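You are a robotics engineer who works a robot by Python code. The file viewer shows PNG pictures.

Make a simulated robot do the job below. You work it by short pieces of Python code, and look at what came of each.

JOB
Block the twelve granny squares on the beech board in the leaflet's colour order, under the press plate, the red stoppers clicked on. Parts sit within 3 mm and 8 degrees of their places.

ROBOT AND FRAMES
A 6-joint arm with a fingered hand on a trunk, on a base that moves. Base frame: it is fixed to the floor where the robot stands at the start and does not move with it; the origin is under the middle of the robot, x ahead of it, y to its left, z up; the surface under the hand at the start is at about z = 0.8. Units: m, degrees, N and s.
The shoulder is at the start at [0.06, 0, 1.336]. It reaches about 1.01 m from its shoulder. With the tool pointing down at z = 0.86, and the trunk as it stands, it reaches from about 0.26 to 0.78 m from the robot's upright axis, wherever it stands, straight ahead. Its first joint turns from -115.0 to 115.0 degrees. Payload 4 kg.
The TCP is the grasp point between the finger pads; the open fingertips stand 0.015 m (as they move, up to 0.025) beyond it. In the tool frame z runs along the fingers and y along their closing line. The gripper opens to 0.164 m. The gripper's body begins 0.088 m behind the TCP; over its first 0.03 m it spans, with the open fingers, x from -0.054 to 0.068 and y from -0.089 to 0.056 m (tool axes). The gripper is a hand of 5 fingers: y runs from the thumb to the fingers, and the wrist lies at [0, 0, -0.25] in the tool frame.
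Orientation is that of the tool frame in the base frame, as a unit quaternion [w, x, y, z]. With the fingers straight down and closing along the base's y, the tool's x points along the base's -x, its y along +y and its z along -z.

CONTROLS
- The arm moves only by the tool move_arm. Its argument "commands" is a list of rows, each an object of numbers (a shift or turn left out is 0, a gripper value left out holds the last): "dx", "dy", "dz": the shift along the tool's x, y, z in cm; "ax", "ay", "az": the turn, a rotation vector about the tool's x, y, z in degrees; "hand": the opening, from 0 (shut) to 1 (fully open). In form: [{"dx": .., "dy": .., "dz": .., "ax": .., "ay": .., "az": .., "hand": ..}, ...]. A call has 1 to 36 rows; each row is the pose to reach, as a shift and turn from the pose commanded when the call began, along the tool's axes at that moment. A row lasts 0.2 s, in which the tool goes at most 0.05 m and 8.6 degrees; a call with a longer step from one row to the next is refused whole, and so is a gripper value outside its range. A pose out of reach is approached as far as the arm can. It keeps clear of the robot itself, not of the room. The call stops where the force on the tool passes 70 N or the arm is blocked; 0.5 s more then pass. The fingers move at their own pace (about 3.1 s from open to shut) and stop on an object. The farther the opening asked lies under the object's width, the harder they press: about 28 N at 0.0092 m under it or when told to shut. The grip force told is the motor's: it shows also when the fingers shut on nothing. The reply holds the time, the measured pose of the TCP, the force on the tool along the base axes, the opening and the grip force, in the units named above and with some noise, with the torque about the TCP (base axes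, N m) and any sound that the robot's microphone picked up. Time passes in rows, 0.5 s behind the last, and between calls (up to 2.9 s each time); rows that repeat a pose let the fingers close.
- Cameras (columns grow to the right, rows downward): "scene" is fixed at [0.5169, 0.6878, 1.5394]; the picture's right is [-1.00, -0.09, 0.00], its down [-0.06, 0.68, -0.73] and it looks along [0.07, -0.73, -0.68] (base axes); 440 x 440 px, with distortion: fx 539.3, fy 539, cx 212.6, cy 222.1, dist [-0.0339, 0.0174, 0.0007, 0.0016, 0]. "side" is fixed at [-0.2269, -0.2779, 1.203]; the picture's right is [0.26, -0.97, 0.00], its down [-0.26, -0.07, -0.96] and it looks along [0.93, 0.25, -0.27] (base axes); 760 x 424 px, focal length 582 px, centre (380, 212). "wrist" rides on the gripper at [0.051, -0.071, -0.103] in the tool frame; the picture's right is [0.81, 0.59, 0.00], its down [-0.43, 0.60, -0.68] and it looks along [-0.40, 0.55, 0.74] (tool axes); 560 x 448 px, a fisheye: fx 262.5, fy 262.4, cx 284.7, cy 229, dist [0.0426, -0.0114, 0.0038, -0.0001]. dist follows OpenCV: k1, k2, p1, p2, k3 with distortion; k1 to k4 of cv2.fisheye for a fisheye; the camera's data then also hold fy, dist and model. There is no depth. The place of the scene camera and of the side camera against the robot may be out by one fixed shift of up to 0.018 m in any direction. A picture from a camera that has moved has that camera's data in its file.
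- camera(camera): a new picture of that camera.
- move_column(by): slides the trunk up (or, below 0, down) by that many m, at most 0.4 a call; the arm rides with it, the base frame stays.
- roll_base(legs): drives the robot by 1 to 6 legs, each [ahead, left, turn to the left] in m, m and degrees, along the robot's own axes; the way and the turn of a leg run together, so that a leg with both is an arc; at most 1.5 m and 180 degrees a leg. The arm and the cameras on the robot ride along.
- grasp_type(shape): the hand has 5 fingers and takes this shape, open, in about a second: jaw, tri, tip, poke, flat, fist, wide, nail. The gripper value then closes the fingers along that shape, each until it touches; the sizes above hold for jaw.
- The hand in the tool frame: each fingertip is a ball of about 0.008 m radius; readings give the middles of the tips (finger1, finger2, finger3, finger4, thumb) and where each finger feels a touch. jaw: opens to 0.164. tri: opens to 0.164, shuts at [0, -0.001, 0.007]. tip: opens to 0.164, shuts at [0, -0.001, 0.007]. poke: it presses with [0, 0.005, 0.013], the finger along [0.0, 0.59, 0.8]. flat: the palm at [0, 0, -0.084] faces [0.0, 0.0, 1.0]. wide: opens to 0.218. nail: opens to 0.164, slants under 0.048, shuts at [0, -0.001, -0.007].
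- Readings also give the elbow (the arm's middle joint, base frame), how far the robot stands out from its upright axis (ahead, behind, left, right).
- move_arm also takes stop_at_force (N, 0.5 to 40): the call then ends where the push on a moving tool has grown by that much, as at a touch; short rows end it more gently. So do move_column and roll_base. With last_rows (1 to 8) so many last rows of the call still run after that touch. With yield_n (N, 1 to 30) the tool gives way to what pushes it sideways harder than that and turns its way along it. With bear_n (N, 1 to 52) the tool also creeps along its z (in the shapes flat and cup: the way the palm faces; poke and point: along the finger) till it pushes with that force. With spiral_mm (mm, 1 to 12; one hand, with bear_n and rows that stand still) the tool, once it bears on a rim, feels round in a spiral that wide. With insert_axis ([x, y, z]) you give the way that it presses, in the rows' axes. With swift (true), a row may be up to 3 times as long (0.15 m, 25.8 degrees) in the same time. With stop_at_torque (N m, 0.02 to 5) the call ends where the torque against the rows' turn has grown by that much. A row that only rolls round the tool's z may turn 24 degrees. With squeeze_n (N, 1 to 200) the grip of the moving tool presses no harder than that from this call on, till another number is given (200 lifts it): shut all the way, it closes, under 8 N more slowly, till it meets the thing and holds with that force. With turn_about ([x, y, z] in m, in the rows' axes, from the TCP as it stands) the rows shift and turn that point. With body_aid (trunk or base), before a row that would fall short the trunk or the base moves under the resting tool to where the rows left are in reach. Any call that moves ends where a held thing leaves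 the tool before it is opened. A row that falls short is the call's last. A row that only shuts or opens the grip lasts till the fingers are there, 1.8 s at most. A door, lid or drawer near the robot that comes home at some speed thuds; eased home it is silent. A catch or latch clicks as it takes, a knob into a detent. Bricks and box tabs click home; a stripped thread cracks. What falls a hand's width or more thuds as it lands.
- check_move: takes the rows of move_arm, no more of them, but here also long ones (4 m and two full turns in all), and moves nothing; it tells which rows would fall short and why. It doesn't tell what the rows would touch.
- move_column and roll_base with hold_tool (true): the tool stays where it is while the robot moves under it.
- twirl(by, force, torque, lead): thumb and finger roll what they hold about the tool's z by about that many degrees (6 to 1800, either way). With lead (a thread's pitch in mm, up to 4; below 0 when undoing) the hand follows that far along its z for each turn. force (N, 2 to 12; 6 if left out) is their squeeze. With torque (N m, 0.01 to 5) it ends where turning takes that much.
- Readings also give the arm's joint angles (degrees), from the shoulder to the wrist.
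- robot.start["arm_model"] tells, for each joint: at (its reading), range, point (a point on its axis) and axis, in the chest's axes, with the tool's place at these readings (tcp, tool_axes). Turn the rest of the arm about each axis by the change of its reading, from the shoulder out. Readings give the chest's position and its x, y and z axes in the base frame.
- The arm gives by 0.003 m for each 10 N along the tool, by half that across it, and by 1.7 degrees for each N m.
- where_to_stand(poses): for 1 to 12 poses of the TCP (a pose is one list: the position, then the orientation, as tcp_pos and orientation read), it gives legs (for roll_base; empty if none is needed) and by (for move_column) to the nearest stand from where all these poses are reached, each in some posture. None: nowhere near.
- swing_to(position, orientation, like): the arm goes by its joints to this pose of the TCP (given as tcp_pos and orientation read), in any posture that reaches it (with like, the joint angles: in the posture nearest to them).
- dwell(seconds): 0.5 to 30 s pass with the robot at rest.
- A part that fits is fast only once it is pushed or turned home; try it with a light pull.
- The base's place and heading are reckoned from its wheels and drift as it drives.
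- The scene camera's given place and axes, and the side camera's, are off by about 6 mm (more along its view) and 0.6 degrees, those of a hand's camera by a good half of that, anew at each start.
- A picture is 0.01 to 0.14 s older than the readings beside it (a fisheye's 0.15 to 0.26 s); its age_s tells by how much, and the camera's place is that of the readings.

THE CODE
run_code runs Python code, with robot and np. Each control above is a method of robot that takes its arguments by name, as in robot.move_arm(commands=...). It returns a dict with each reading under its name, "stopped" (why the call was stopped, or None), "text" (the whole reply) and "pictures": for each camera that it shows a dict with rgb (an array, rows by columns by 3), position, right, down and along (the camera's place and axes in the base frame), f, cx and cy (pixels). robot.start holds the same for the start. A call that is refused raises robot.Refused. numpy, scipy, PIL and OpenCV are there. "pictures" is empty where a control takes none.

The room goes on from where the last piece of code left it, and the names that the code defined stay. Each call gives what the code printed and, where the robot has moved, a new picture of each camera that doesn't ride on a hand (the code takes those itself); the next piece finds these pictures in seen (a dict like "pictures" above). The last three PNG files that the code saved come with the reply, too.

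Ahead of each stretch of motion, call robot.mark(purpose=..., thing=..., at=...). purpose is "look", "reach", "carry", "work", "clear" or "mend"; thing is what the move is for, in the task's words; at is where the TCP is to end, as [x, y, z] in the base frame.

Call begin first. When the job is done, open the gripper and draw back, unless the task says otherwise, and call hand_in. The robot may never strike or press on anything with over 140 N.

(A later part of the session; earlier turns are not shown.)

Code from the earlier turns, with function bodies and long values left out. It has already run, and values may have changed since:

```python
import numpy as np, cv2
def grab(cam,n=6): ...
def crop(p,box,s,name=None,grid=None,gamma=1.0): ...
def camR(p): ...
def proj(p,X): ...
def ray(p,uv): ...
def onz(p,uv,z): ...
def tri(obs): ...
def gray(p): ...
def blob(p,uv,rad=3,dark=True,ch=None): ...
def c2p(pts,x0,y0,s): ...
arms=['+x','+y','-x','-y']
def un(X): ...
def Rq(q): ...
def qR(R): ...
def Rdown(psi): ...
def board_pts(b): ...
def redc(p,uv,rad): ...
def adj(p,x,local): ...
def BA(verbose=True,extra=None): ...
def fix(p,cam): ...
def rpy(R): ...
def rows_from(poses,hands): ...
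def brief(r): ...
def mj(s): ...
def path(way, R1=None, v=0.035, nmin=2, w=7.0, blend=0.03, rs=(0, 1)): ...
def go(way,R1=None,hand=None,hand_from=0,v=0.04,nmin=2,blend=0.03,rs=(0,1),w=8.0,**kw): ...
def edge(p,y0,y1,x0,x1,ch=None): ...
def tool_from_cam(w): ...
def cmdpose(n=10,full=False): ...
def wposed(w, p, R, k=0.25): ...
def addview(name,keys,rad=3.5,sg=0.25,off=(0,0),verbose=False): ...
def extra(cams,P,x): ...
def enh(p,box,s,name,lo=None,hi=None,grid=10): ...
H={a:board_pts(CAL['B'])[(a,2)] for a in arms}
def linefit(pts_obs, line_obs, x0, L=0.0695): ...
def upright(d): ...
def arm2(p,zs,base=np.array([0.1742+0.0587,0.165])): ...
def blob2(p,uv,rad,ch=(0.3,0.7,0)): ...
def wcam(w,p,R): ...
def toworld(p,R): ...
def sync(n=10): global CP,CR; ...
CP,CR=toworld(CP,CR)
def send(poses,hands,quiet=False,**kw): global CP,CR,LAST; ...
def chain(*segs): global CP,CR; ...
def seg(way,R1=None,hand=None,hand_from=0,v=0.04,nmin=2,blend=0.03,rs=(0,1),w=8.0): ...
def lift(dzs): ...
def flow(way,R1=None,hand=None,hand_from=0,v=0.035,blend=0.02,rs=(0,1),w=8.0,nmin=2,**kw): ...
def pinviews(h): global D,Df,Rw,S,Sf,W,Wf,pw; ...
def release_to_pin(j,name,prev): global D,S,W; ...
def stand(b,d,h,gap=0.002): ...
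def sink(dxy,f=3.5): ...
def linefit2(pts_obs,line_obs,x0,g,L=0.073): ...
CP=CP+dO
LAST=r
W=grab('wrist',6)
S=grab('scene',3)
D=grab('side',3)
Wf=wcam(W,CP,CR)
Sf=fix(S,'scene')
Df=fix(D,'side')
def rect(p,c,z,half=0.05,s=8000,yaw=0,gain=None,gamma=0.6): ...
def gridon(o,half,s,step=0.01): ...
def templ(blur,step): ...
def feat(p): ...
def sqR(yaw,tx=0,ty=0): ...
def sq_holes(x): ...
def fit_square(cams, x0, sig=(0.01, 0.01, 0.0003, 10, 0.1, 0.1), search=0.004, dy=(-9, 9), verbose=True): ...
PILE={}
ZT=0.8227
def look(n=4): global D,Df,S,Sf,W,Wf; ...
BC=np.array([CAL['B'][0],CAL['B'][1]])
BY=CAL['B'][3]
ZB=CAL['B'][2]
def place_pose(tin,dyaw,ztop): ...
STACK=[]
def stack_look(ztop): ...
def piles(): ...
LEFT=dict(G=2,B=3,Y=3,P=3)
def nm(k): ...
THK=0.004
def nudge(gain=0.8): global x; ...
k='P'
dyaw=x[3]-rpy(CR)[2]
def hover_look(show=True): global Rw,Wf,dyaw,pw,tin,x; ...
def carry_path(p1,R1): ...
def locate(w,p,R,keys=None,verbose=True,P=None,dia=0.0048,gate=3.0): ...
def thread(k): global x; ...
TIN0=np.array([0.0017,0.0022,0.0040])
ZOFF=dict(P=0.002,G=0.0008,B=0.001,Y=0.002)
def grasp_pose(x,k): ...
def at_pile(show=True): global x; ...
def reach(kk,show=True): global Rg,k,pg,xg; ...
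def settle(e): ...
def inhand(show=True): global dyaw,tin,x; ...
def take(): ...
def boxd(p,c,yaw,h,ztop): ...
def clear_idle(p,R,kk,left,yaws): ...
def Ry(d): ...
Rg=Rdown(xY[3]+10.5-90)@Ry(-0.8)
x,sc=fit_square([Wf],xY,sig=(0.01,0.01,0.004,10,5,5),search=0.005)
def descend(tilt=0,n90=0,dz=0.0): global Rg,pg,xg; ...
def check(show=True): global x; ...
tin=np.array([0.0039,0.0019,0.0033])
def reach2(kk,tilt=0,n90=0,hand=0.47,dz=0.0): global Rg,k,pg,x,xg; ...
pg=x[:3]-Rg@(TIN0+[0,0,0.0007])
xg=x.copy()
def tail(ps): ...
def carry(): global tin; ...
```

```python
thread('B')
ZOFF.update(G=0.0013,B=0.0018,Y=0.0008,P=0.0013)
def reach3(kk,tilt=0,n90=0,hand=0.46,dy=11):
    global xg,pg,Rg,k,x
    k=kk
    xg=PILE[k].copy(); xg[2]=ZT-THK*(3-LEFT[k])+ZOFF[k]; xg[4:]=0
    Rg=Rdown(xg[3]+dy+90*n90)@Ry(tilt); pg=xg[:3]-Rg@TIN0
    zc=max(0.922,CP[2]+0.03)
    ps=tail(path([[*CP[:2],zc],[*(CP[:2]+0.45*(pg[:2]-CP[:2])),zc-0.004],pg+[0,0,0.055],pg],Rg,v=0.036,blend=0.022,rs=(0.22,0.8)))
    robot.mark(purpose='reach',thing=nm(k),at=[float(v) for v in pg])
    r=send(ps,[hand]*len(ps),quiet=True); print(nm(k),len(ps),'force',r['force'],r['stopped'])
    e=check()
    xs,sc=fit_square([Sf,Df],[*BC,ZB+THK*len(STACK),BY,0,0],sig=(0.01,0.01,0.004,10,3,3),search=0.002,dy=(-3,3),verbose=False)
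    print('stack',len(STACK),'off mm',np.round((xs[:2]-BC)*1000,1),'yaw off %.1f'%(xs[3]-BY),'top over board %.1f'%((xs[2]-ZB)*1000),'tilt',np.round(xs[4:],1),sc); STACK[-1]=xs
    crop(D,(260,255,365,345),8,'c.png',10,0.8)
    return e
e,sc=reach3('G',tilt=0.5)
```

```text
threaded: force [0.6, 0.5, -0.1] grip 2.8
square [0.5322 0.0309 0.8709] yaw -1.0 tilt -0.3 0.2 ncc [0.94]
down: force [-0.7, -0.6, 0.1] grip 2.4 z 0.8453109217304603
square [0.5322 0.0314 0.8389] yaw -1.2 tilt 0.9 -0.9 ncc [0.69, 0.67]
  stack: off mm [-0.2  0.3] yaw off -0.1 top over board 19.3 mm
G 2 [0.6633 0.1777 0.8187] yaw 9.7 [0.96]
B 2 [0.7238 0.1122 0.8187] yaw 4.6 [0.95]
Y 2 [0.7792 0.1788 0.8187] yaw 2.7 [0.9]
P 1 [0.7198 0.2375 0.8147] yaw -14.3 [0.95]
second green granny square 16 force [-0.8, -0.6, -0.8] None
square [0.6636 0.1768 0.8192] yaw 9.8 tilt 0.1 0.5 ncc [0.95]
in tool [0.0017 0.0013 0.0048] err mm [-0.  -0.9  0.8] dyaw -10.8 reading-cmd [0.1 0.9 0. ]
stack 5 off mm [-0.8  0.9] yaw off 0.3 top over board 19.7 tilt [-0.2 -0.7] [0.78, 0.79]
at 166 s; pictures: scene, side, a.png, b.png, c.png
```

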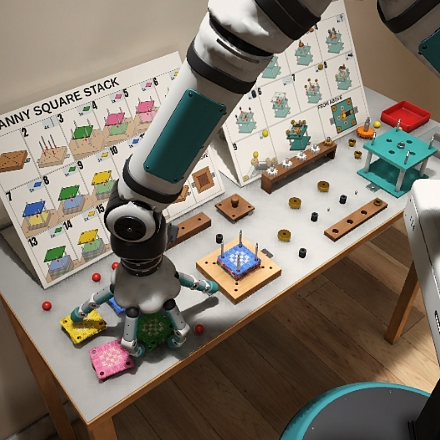

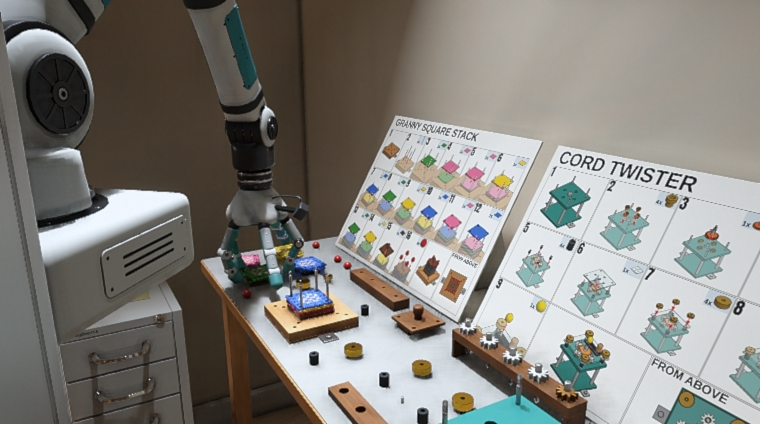

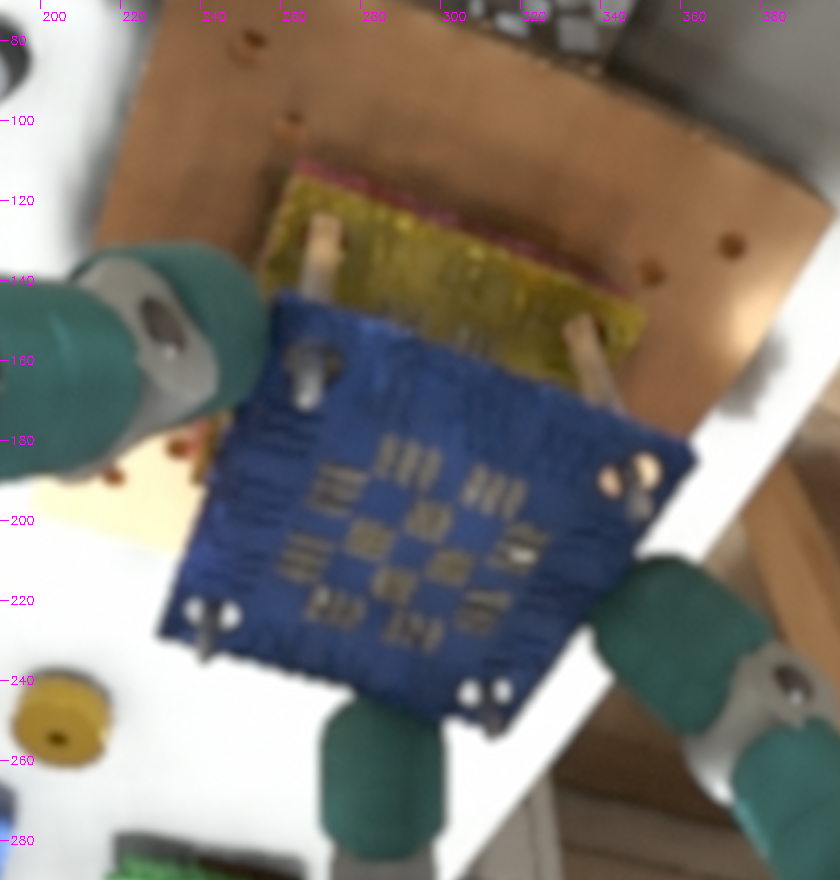

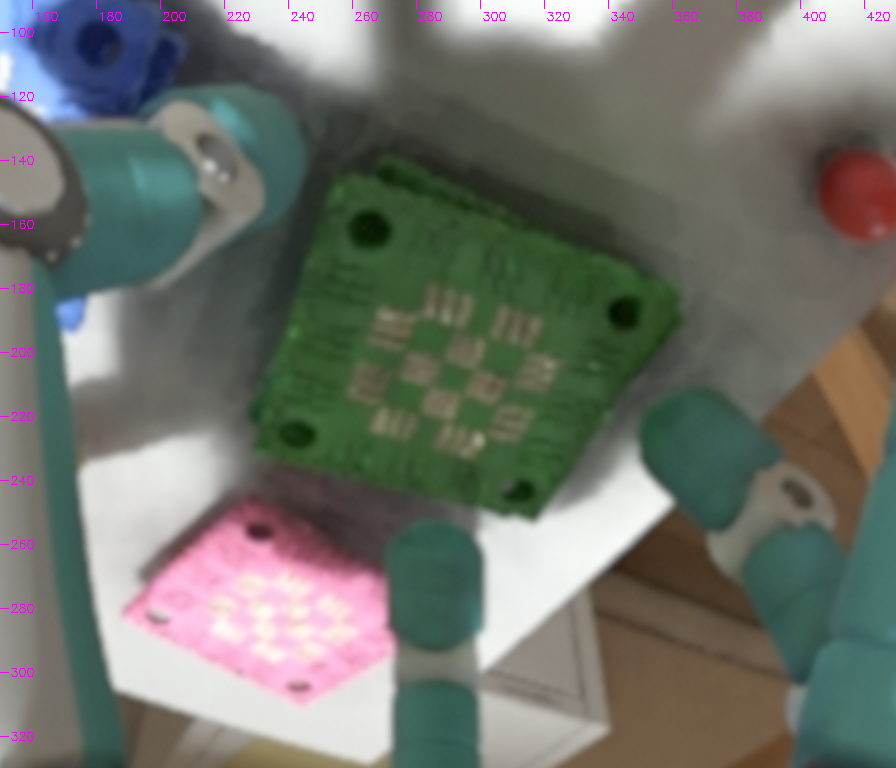

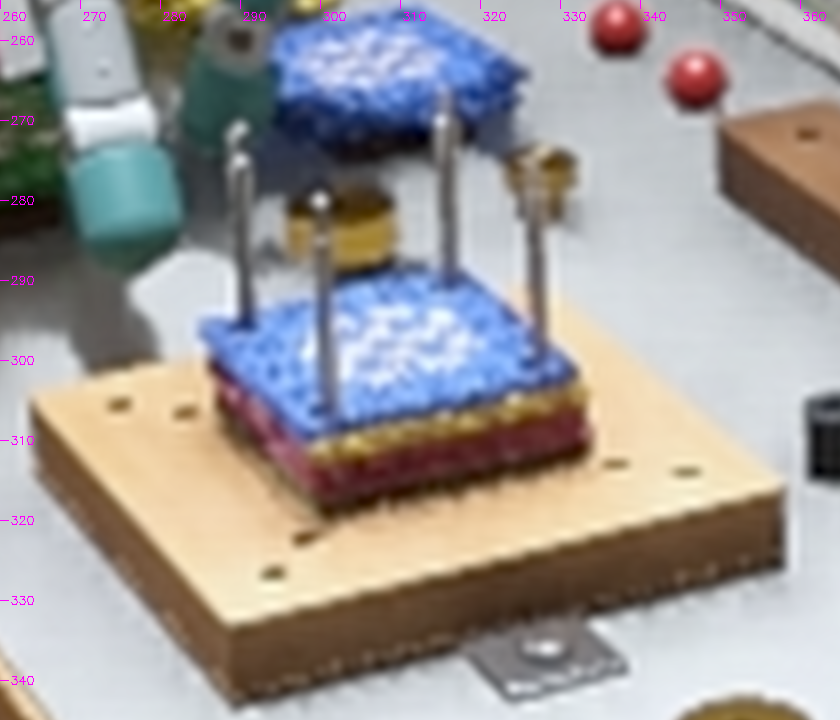

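```python
def take2(shift=None):
    robot.mark(purpose='carry',thing=nm(k)+' onto the pins',at=[float(BC[0]),float(BC[1]),float(max(0.8365,ZB+THK*(len(STACK)+1)+0.0055))])
    p=CP.copy(); ps=[]; hs=[]
    if shift is not None: p=p+shift; ps.append((p,CR)); hs.append(0.43)
    ps+=[(p,CR),(p,CR),(p,CR)]+[(p+[0,0,z],CR) for z in (0.002,0.009,0.020,0.028,0.030)]; hs+=[0.335]*8
    r=send(ps,hs,squeeze_n=3,quiet=True); print('lifted',r['finger_force'],r['width'],r.get('touch'),r['stopped'],r['fingertips'][3])
    return inhand()
print(take2())
```

```text
lifted 2.6 0.0592 [None, [0.0191, 0.026, 0.0057], [-0.0154, 0.0247, 0.0062], None, [0.0036, -0.0311, 0.0056]] None [-0.1024, -0.033, -0.0021]
square [0.6624 0.177  0.8496] yaw 8.3 tilt 0.1 1.2 ncc [0.95]
in tool [0.0028 0.0019 0.0044] dyaw -12.4
0.95
at 169 s; pictures: scene, side, a.png, b.png
```

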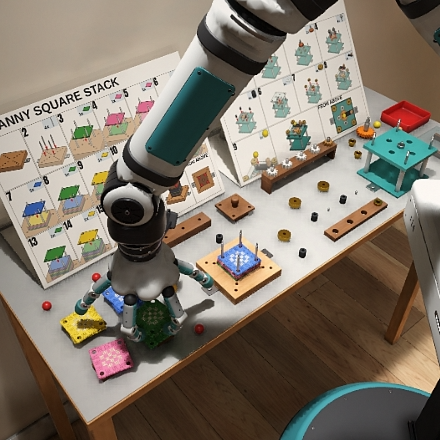

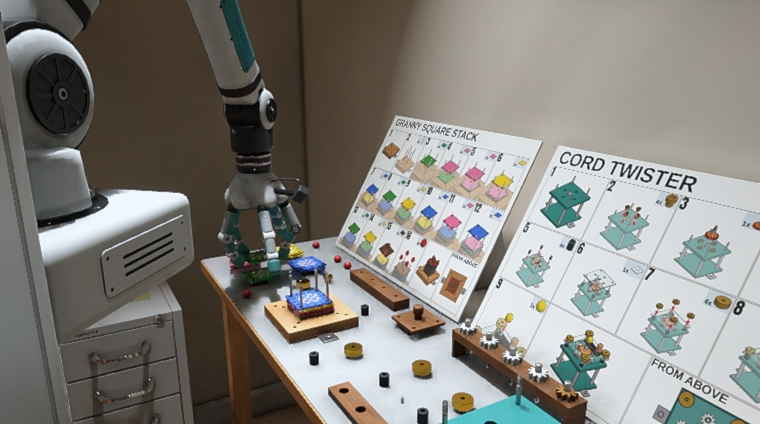

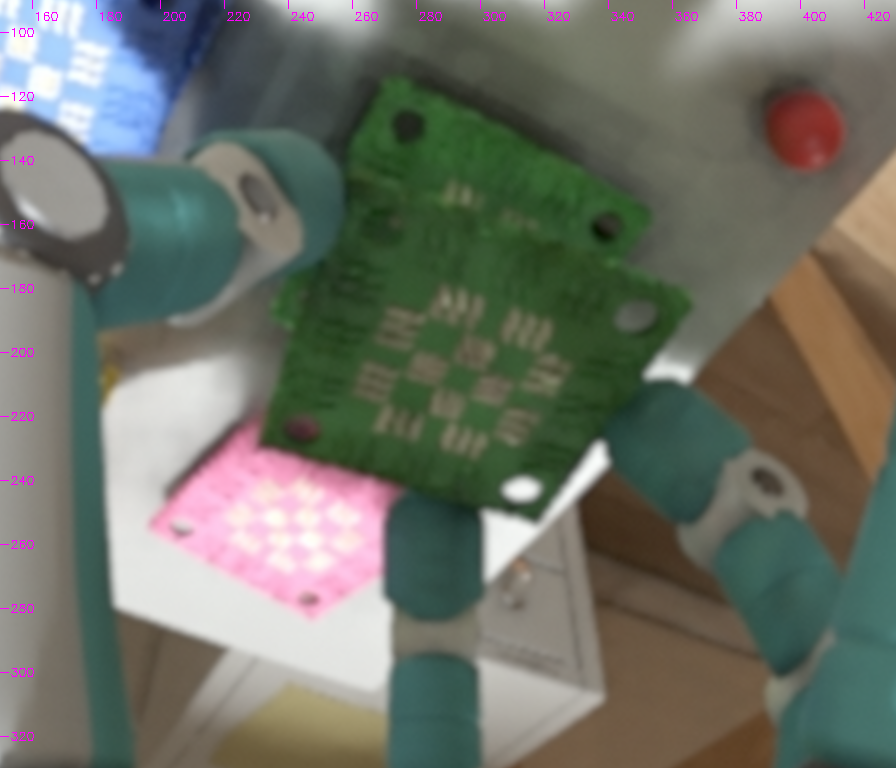

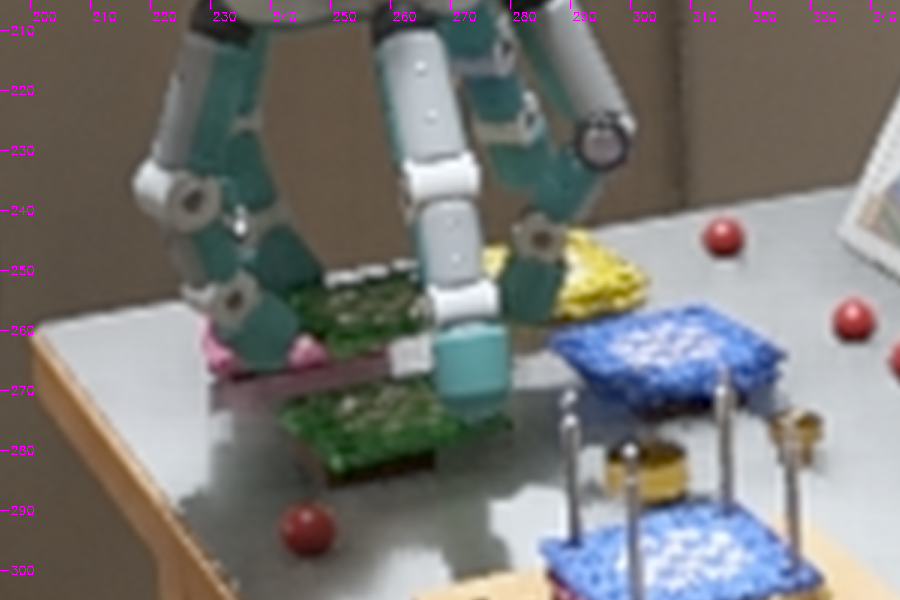

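```python
def carry_path(p1,R1):
    z0=0.900 if np.linalg.norm(CP[:2]-BC)<0.21 else max(CP[2]+0.03,0.878)
    return path([[*CP[:2],z0],[*(p1[:2]+0.55*(CP[:2]-p1[:2])),0.915],[*p1[:2],0.915],p1],R1,v=0.036,blend=0.02,rs=(0.1,0.85))
print(carry(), LAST['fingertips'])
```

```text
13 [0.0, -0.6, -0.3] 2.9 None
locate: too few
square [0.5321 0.0311 0.8898] yaw -0.8 tilt 0.6 -0.8 ncc [0.95]
square [0.5317 0.0303 0.8908] yaw -0.8 tilt -0.1 -0.7 ncc [0.94, 0.84]
in tool [0.0036 0.0013 0.0036] dyaw -12.2 off centre mm [-0.6626 -0.8068] yaw off 0.22
0.95 [[0.1004, -0.0331, -0.0028], [0.0226, 0.0314, 0.0059], [-0.0213, 0.0275, 0.0061], [-0.1024, -0.033, -0.0021], [-0.0002, -0.0368, 0.0058]]
at 172 s; pictures: scene, side, a.png
```

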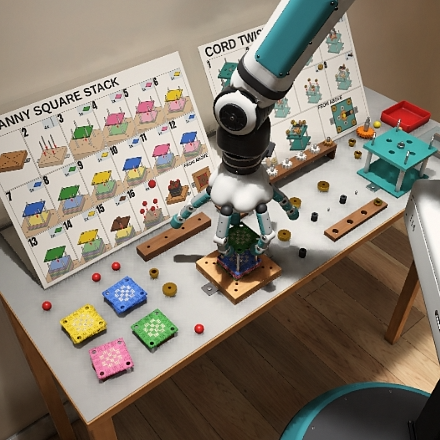

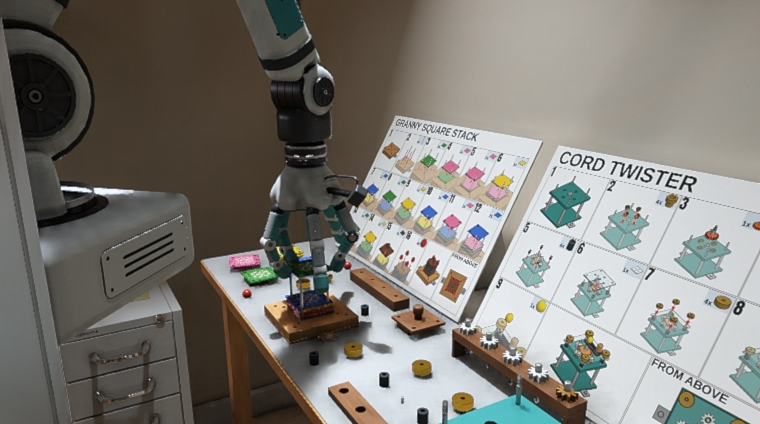

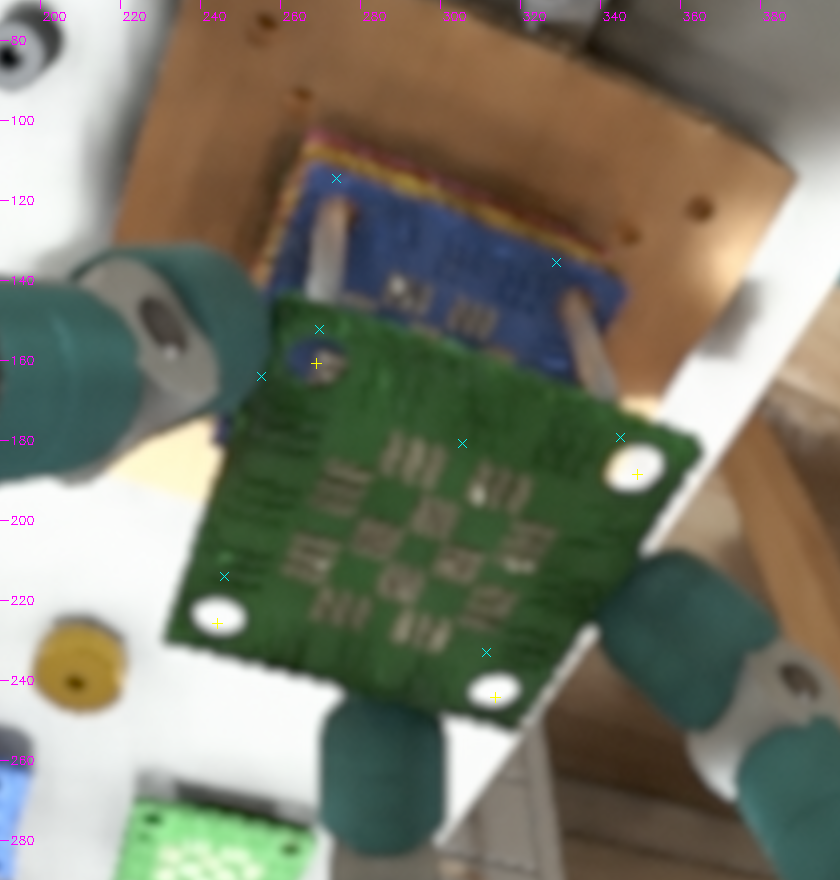

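```python
thread('G')
e,sc=reach3('Y',tilt=0.4)
```

```text
threaded: force [-1.0, 0.1, 0.0] grip 2.7
square [0.5323 0.0313 0.8711] yaw -1.1 tilt 0.3 -1.1 ncc [0.95]
down: force [-0.3, -0.9, 0.3] grip 3.4 z 0.8499652586446163
square [0.532  0.0315 0.8434] yaw -1.0 tilt -0.2 -0.7 ncc [0.56, 0.61]
  stack: off mm [-0.3  0.4] yaw off 0.0 top over board 23.8 mm
G 1 [0.6617 0.1758 0.8147] yaw 1.9 [0.96]
B 2 [0.7238 0.1122 0.8187] yaw 4.6 [0.95]
Y 2 [0.7792 0.1788 0.8187] yaw 2.7 [0.9]
P 1 [0.7198 0.2375 0.8147] yaw -14.4 [0.95]
second yellow granny square 19 force [0.8, -0.7, 0.0] None
square [0.7786 0.1803 0.8184] yaw 2.5 tilt 0.7 0.2 ncc [0.97]
in tool [0.002  0.0038 0.0051] err mm [0.3 1.6 1.1] dyaw -11.2 reading-cmd [-0.4  1.1 -1.3]
stack 6 off mm [-0.5  0.3] yaw off 1.0 top over board 23.6 tilt [ 0.3 -0.6] [0.86, 0.72]
at 180 s; pictures: scene, side, a.png, b.png, c.png
```

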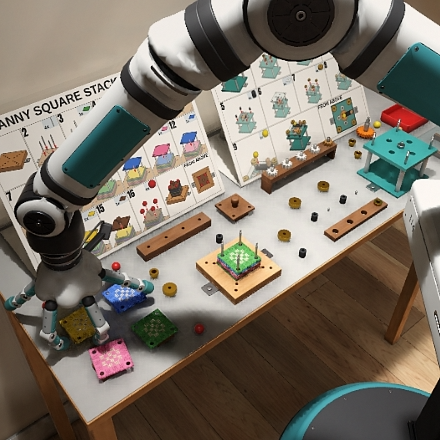

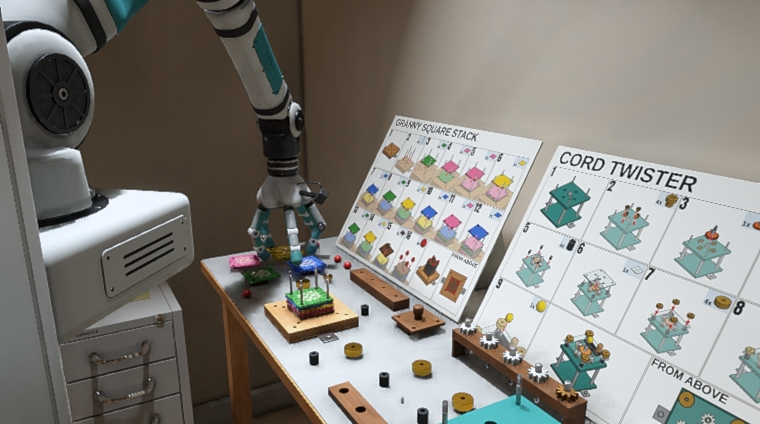

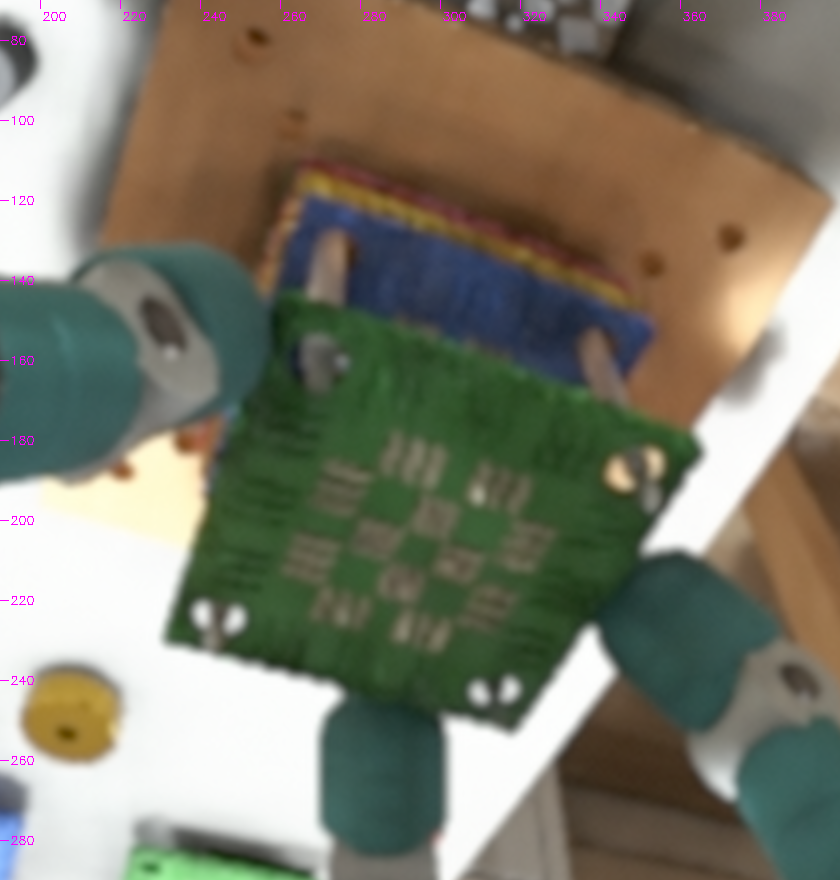

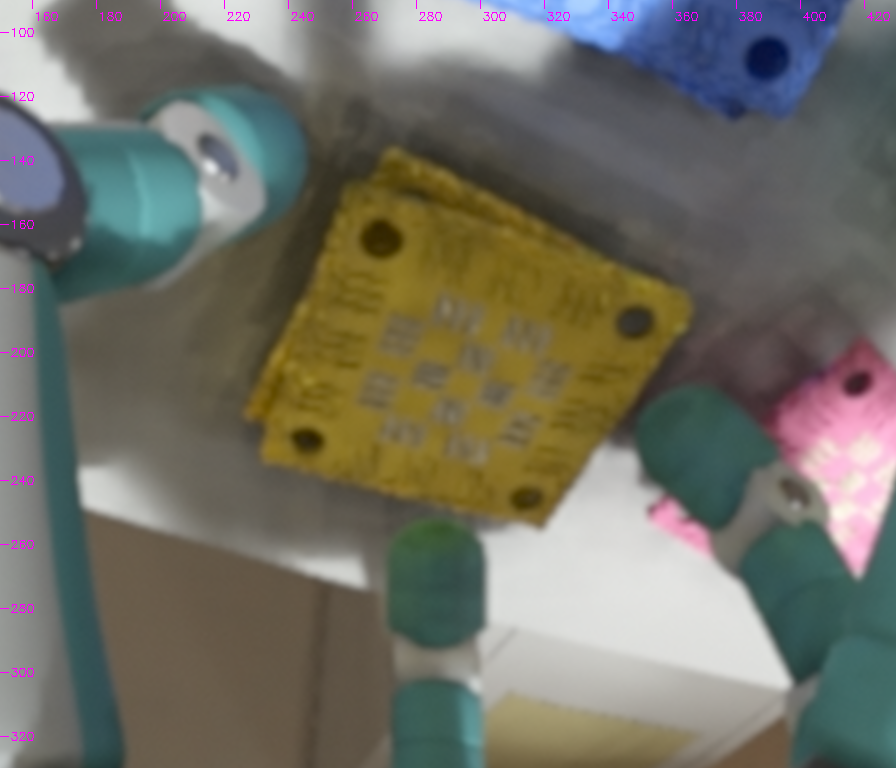

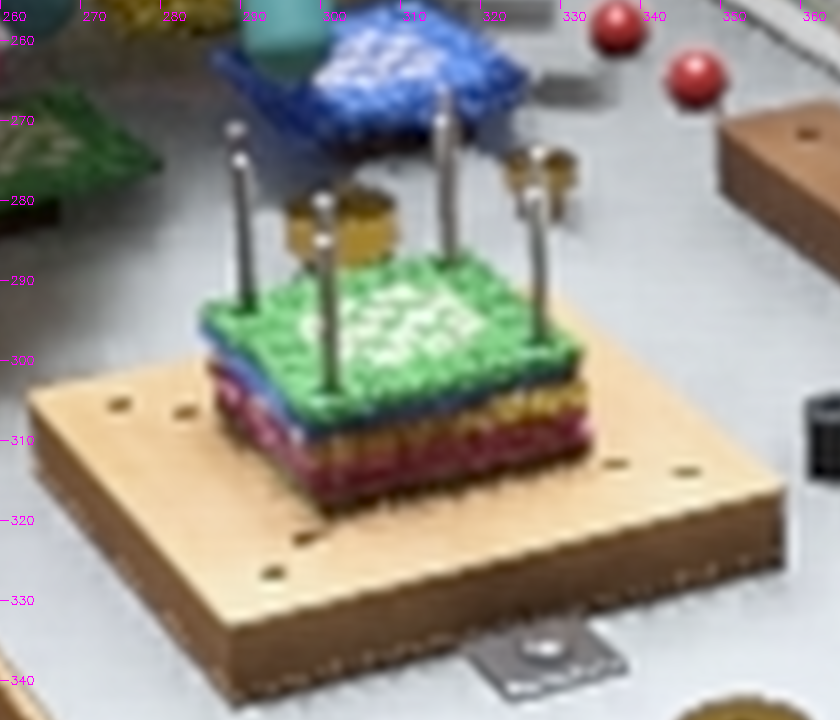

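```python
print(take2(shift=CR@(e*0.9)))
```

```text
lifted 3.2 0.0601 [None, [0.0184, 0.0244, 0.0075], [-0.0159, 0.0265, 0.0067], None, [0.0025, -0.0318, 0.0061]] None [-0.1024, -0.0332, -0.001]
square [0.7792 0.1798 0.8501] yaw -0.0 tilt 1.3 -1.2 ncc [0.96]
in tool [0.0012 0.0017 0.0024] dyaw -13.8
0.96
at 183 s; pictures: scene, side, a.png, b.png
```

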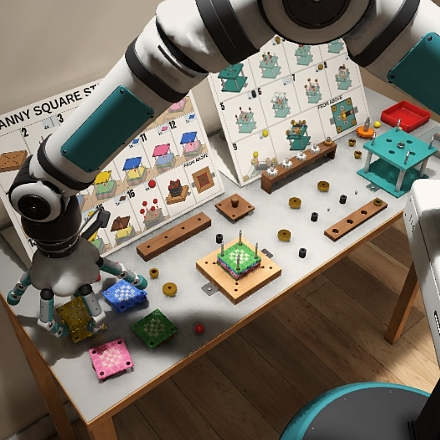

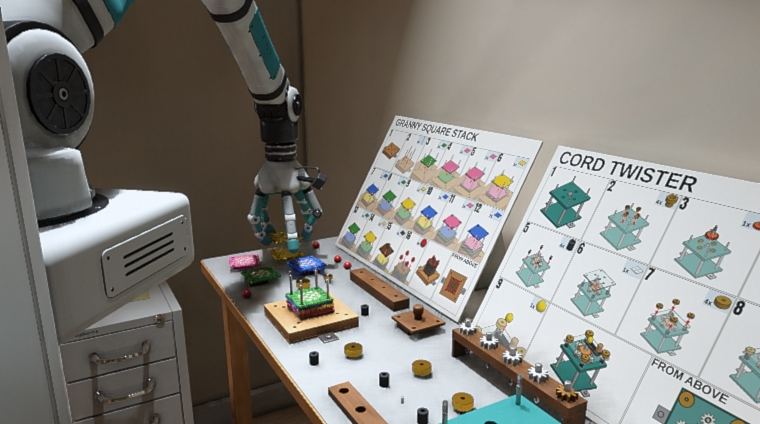

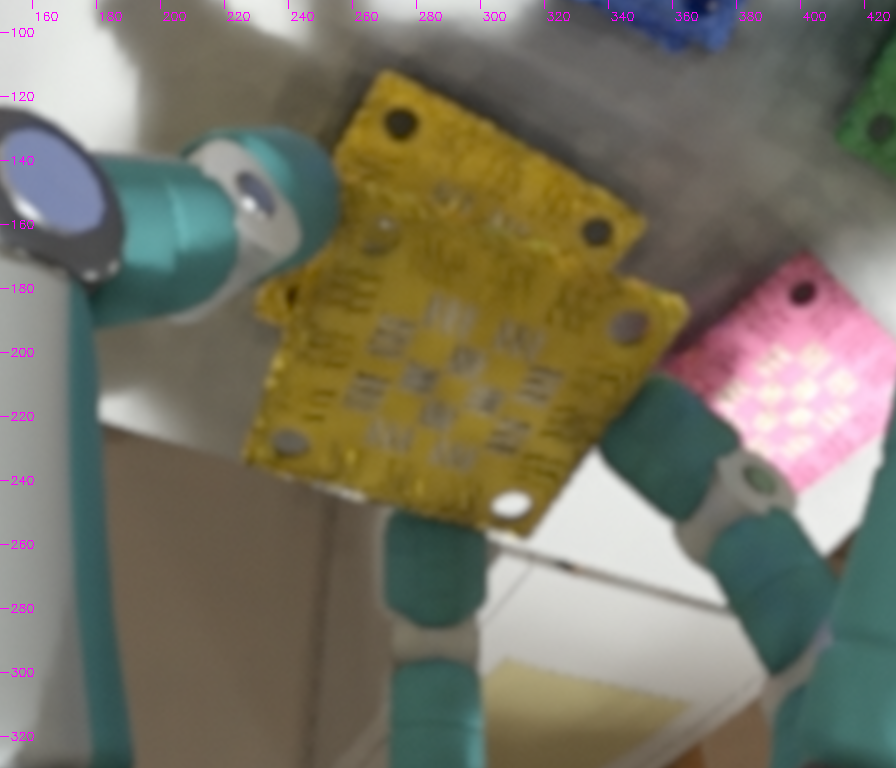

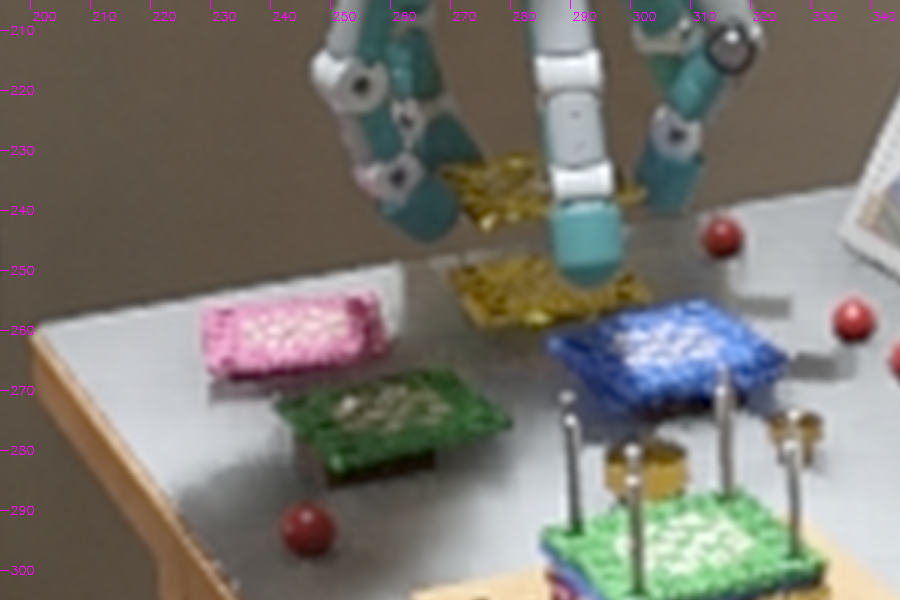

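```python
print(carry())
```

```text
16 [-0.5, -0.2, 0.5] 2.8 None
locate n 4 dp mm [ 0.2  1.3 -0. ] rot [-0.   -0.01  0.69] rms px 0.48
square [0.5326 0.0325 0.8897] yaw -0.6 tilt 2.3 -1.9 ncc [0.96]
square [0.532  0.0313 0.8914] yaw -0.8 tilt 0.1 -2.2 ncc [0.95, 0.31]
in tool [0.0011 0.0018 0.0027] dyaw -14.0 off centre mm [0.2346 1.4065] yaw off 0.48
0.96
at 186 s; pictures: scene, side, a.png
```

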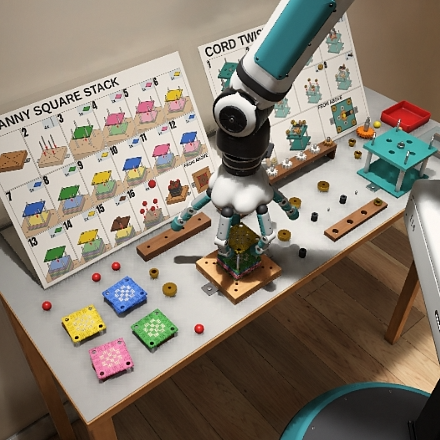

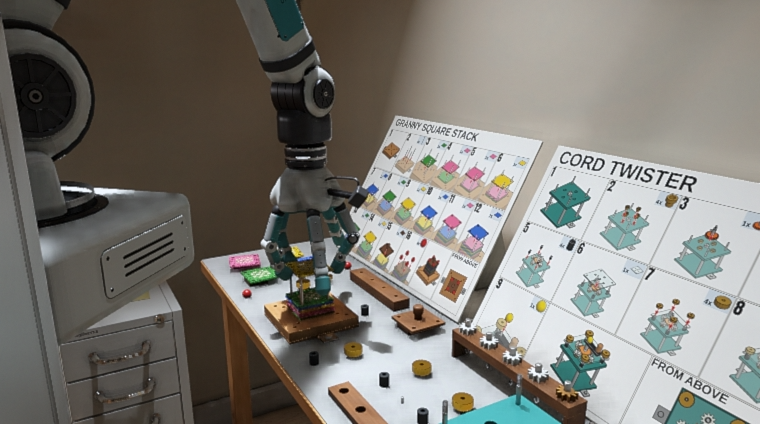

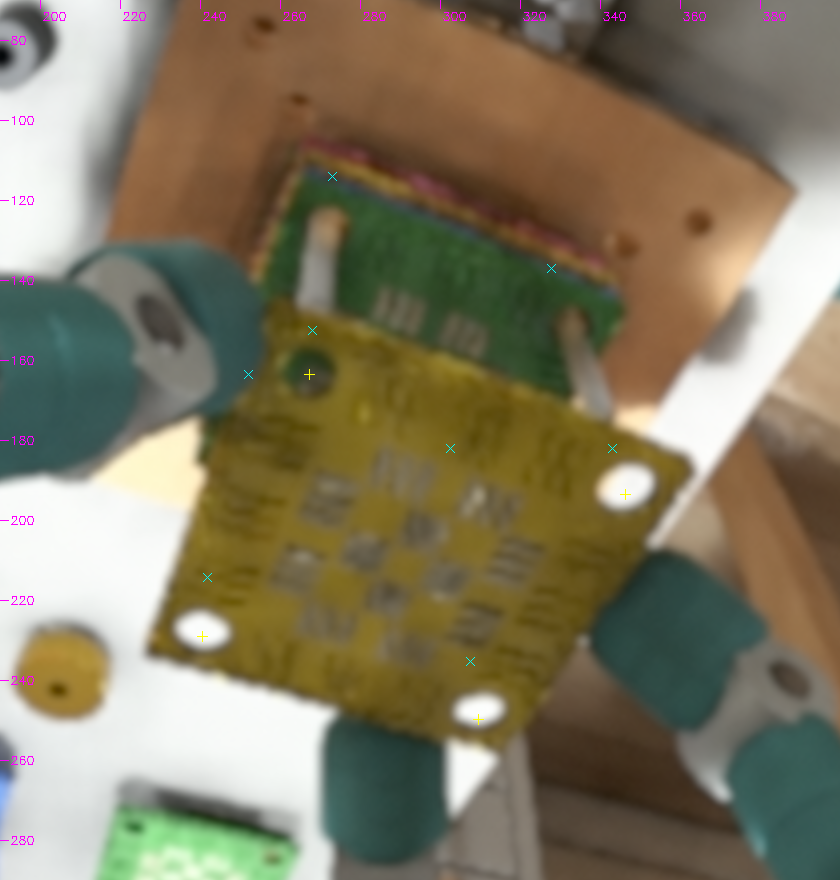

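```python
thread('Y')
e,sc=reach3('B',tilt=-0.3)
```

```text
threaded: force [0.1, 0.2, -0.7] grip 0.0
square [0.5325 0.03   0.8689] yaw -6.4 tilt -2.0 3.2 ncc [0.45]
Traceback (most recent call last):
  File "code93", line 1, in <module>
    thread('Y')
    ~~~~~~^^^^^
  File "code64", line 31, in thread
    assert sc[0]>0.8 and np.linalg.norm(t1-t0)<0.0028 and max(abs(x[4:]))<4.5,('shifted',t1-t0)
           ^^^^^^^^^^^^^^^^^^^^^^^^^^^^^^^^^^^^^^^^^^^^^^^^^^^^^^^^^^^^^^^^^^
AssertionError: ('shifted', array([-0.0002, -0.0004,  0.0019]))
at 188 s; pictures: scene, side, a.png
```

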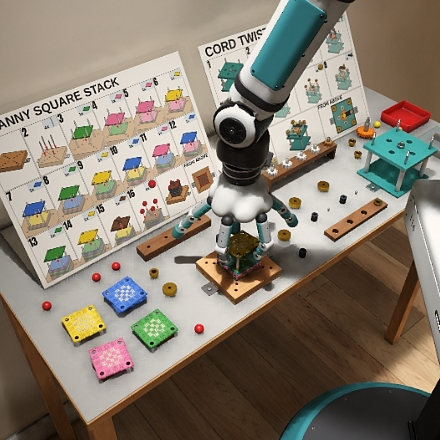

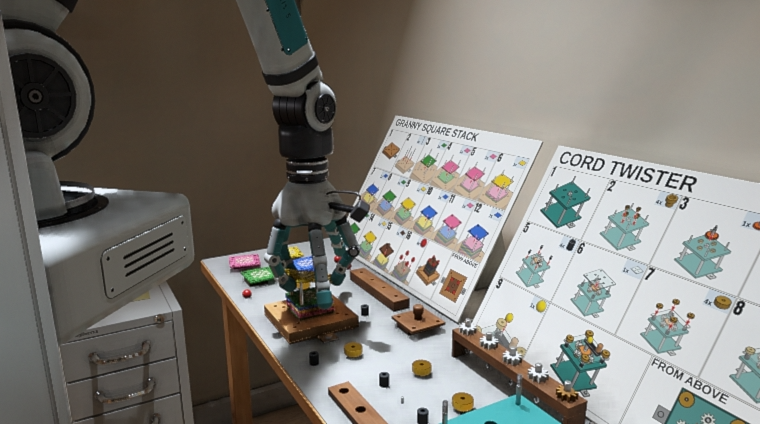

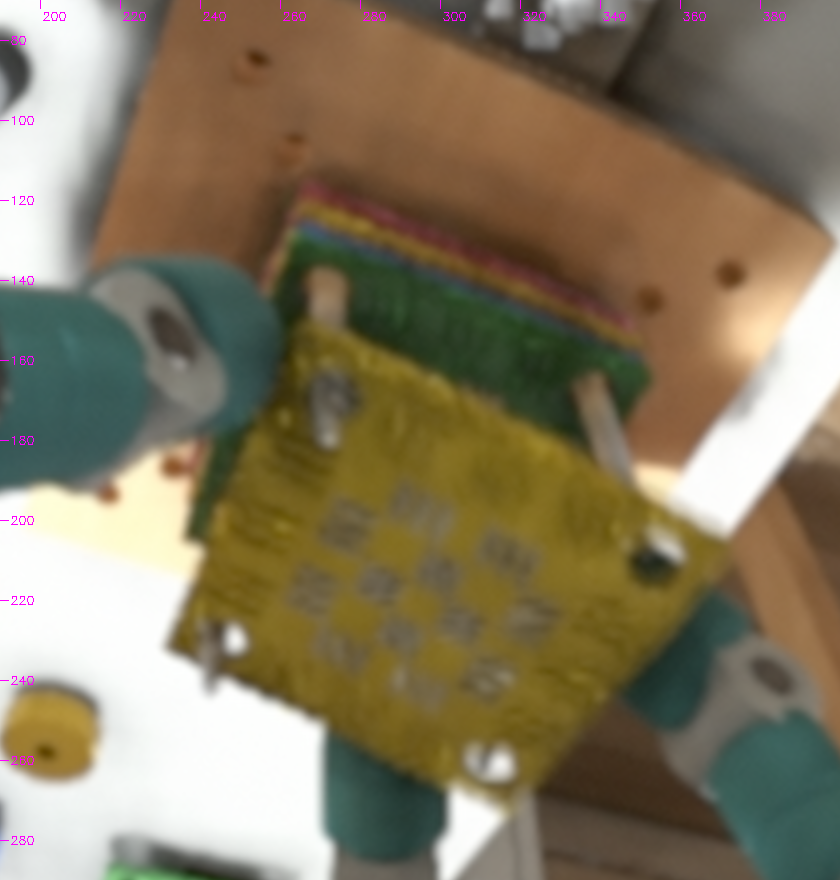

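```python
look(6); print(LAST['text'])
best=None
for tx in (-15,-5,5,15):
    for ty in (-15,-5,5,15):
      for z in (0.872,0.877):
        xx,sc=fit_square([Wf],[0.5324,0.031,z,-2,tx,ty],sig=(0.01,0.01,0.006,10,15,15),search=0.003,dy=(-3,3),verbose=False)
        if best is None or sc[0]>best[1]: best=(xx,sc[0])
print(best); xx=best[0]; print(sq_holes(xx)); print({a:H[a] for a in arms})
crop(W,(220,130,390,290),6,'a.png',10,0.6); crop(S,(205,215,275,295),12,'b.png',10,0.55); crop(D,(275,245,345,325),12,'c.png',10,0.6)
```

```text
time: 187.4
tcp_pos: [0.534, 0.0289, 0.8728]
orientation: [-0.003, -0.112, 0.994, 0.001]
force: [0.1, 0.2, -0.7]
torque: [0.0, -0.02, -0.03]
width: 0.0571
finger_force: 0.0
shape: tri
fingertips: [[0.1018, -0.0331, -0.0022], [0.0189, 0.0263, 0.006], [-0.0223, 0.0301, 0.0065], [-0.1024, -0.0332, -0.001], [-0.0002, -0.0355, 0.0053]]
joint angles: [21.3, 23.0, 0.0, 132.4, -0.1, 24.9, -124.2]
elbow: [0.3464, 0.1035, 1.475]
joints allow a turn about the tool's z of: [290.0, -50.0]
trunk travel left (down, up): [-0.694, 0.296]
robot x, y, heading: [0.1223, 0.1676, 0.1]
stands out: [0.529, 0.343, 0.32, 0.308]
chest position: [0.1238, 0.1659, 1.1653]
chest axes: [[1.0, -0.0011, -0.0012], [0.0011, 1.0, -0.0003], [0.0012, 0.0003, 1.0]]
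(array([ 0.5313,  0.033 ,  0.8766, -1.1865,  8.0348, 10.525 ]), 0.96)
[[0.5605 0.0324 0.8711]
 [0.5327 0.0624 0.8805]
 [0.5022 0.0336 0.8821]
 [0.53   0.0036 0.8726]]
{'+x': array([0.5621, 0.0306, 0.8196]), '+y': array([0.5329, 0.0608, 0.8196]), '-x': array([0.5027, 0.0317, 0.8196]), '-y': array([0.5318, 0.0014, 0.8196])}
at 188 s; pictures: a.png, b.png, c.png
```

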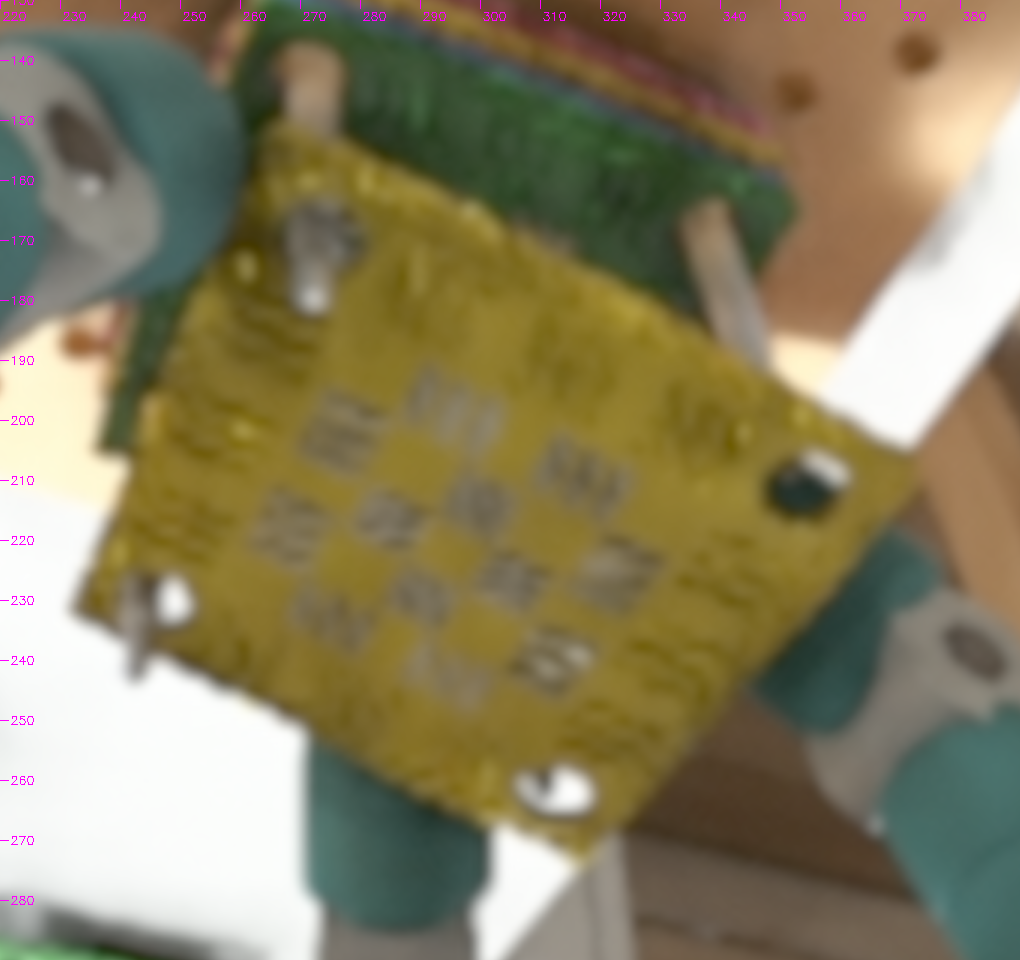

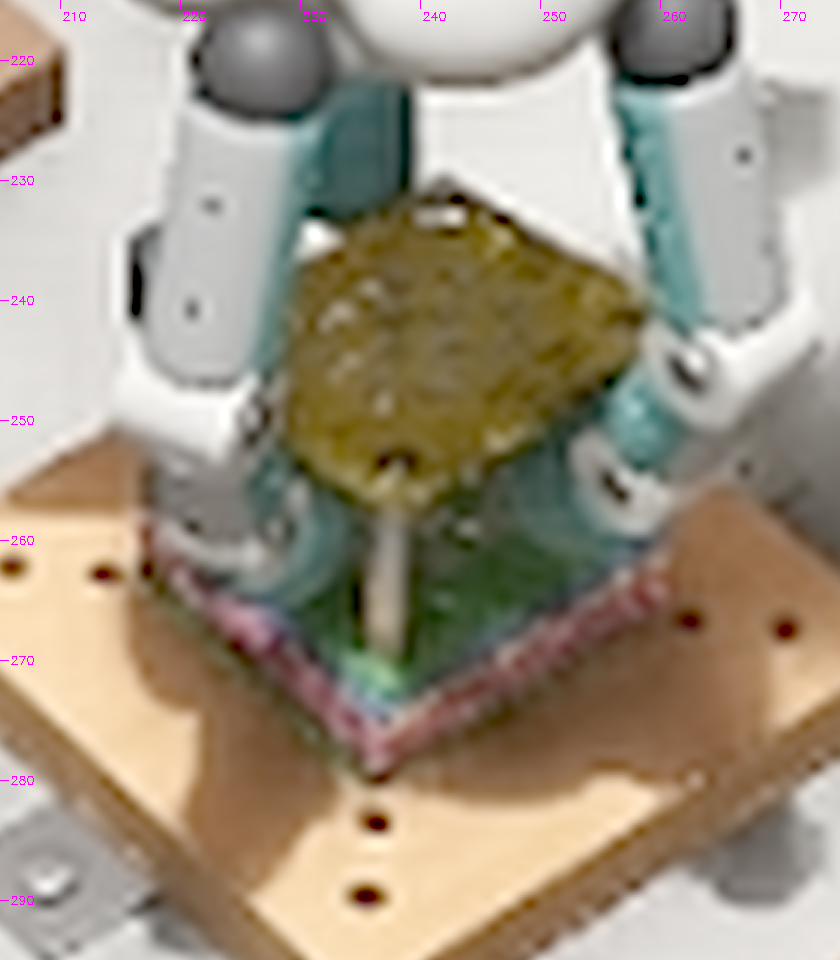

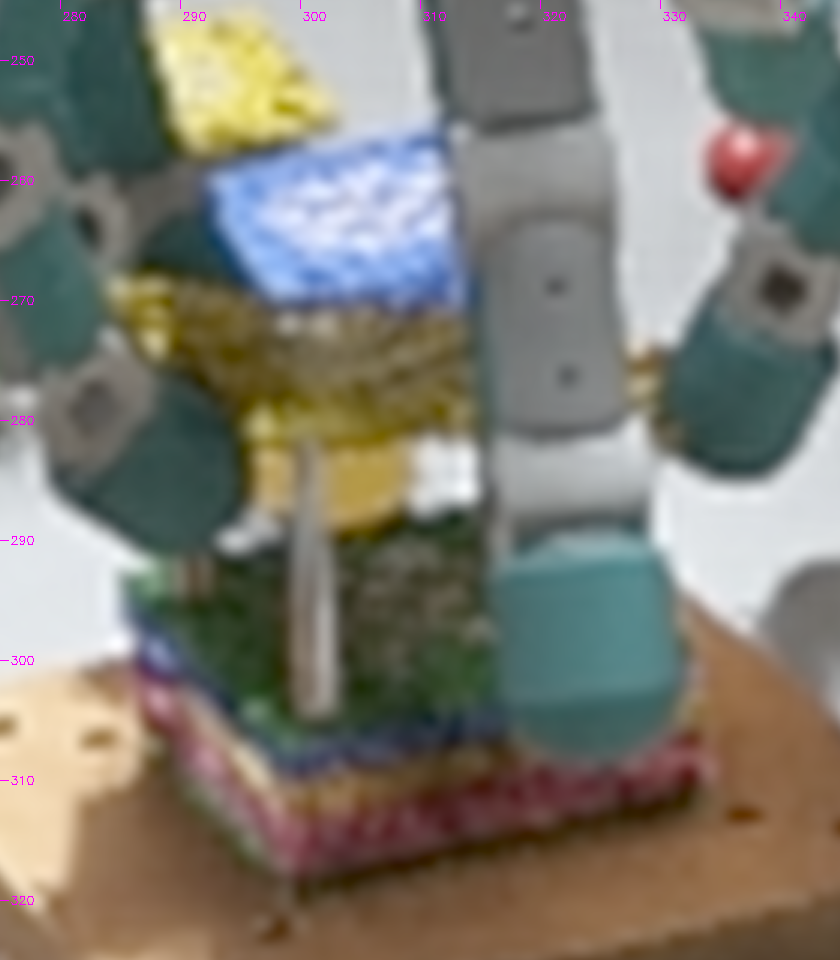

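```python
robot.mark(purpose='mend',thing='second yellow granny square',at=[float(v) for v in CP])
r=send([(CP,CR)],[0.45],quiet=True); print(r['force'])
look(6)
def anyfit(zs=(0.8476,0.855,0.865,0.872,0.877),ts=(-15,0,15)):
    best=None
    for tx in ts:
        for ty in ts:
          for z in zs:
            xx,sc=fit_square([Wf],[0.5324,0.031,z,-1,tx,ty],sig=(0.01,0.01,0.006,10,15,15),search=0.002,dy=(0,0),verbose=False)
            if best is None or sc[0]>best[1]: best=(xx,sc[0])
    return best
print(anyfit())
crop(W,(220,110,390,290),5.5,'a.png',10,0.6); crop(S,(205,215,275,295),12,'b.png',10,0.55); crop(D,(275,245,345,325),12,'c.png',10,0.6)
```

```text
[0.4, -0.2, 0.8]
(array([ 0.532 ,  0.0313,  0.8487, -2.8947, -2.9063, -0.5071]), 0.71)
at 188 s; pictures: scene, side, a.png, b.png, c.png
```

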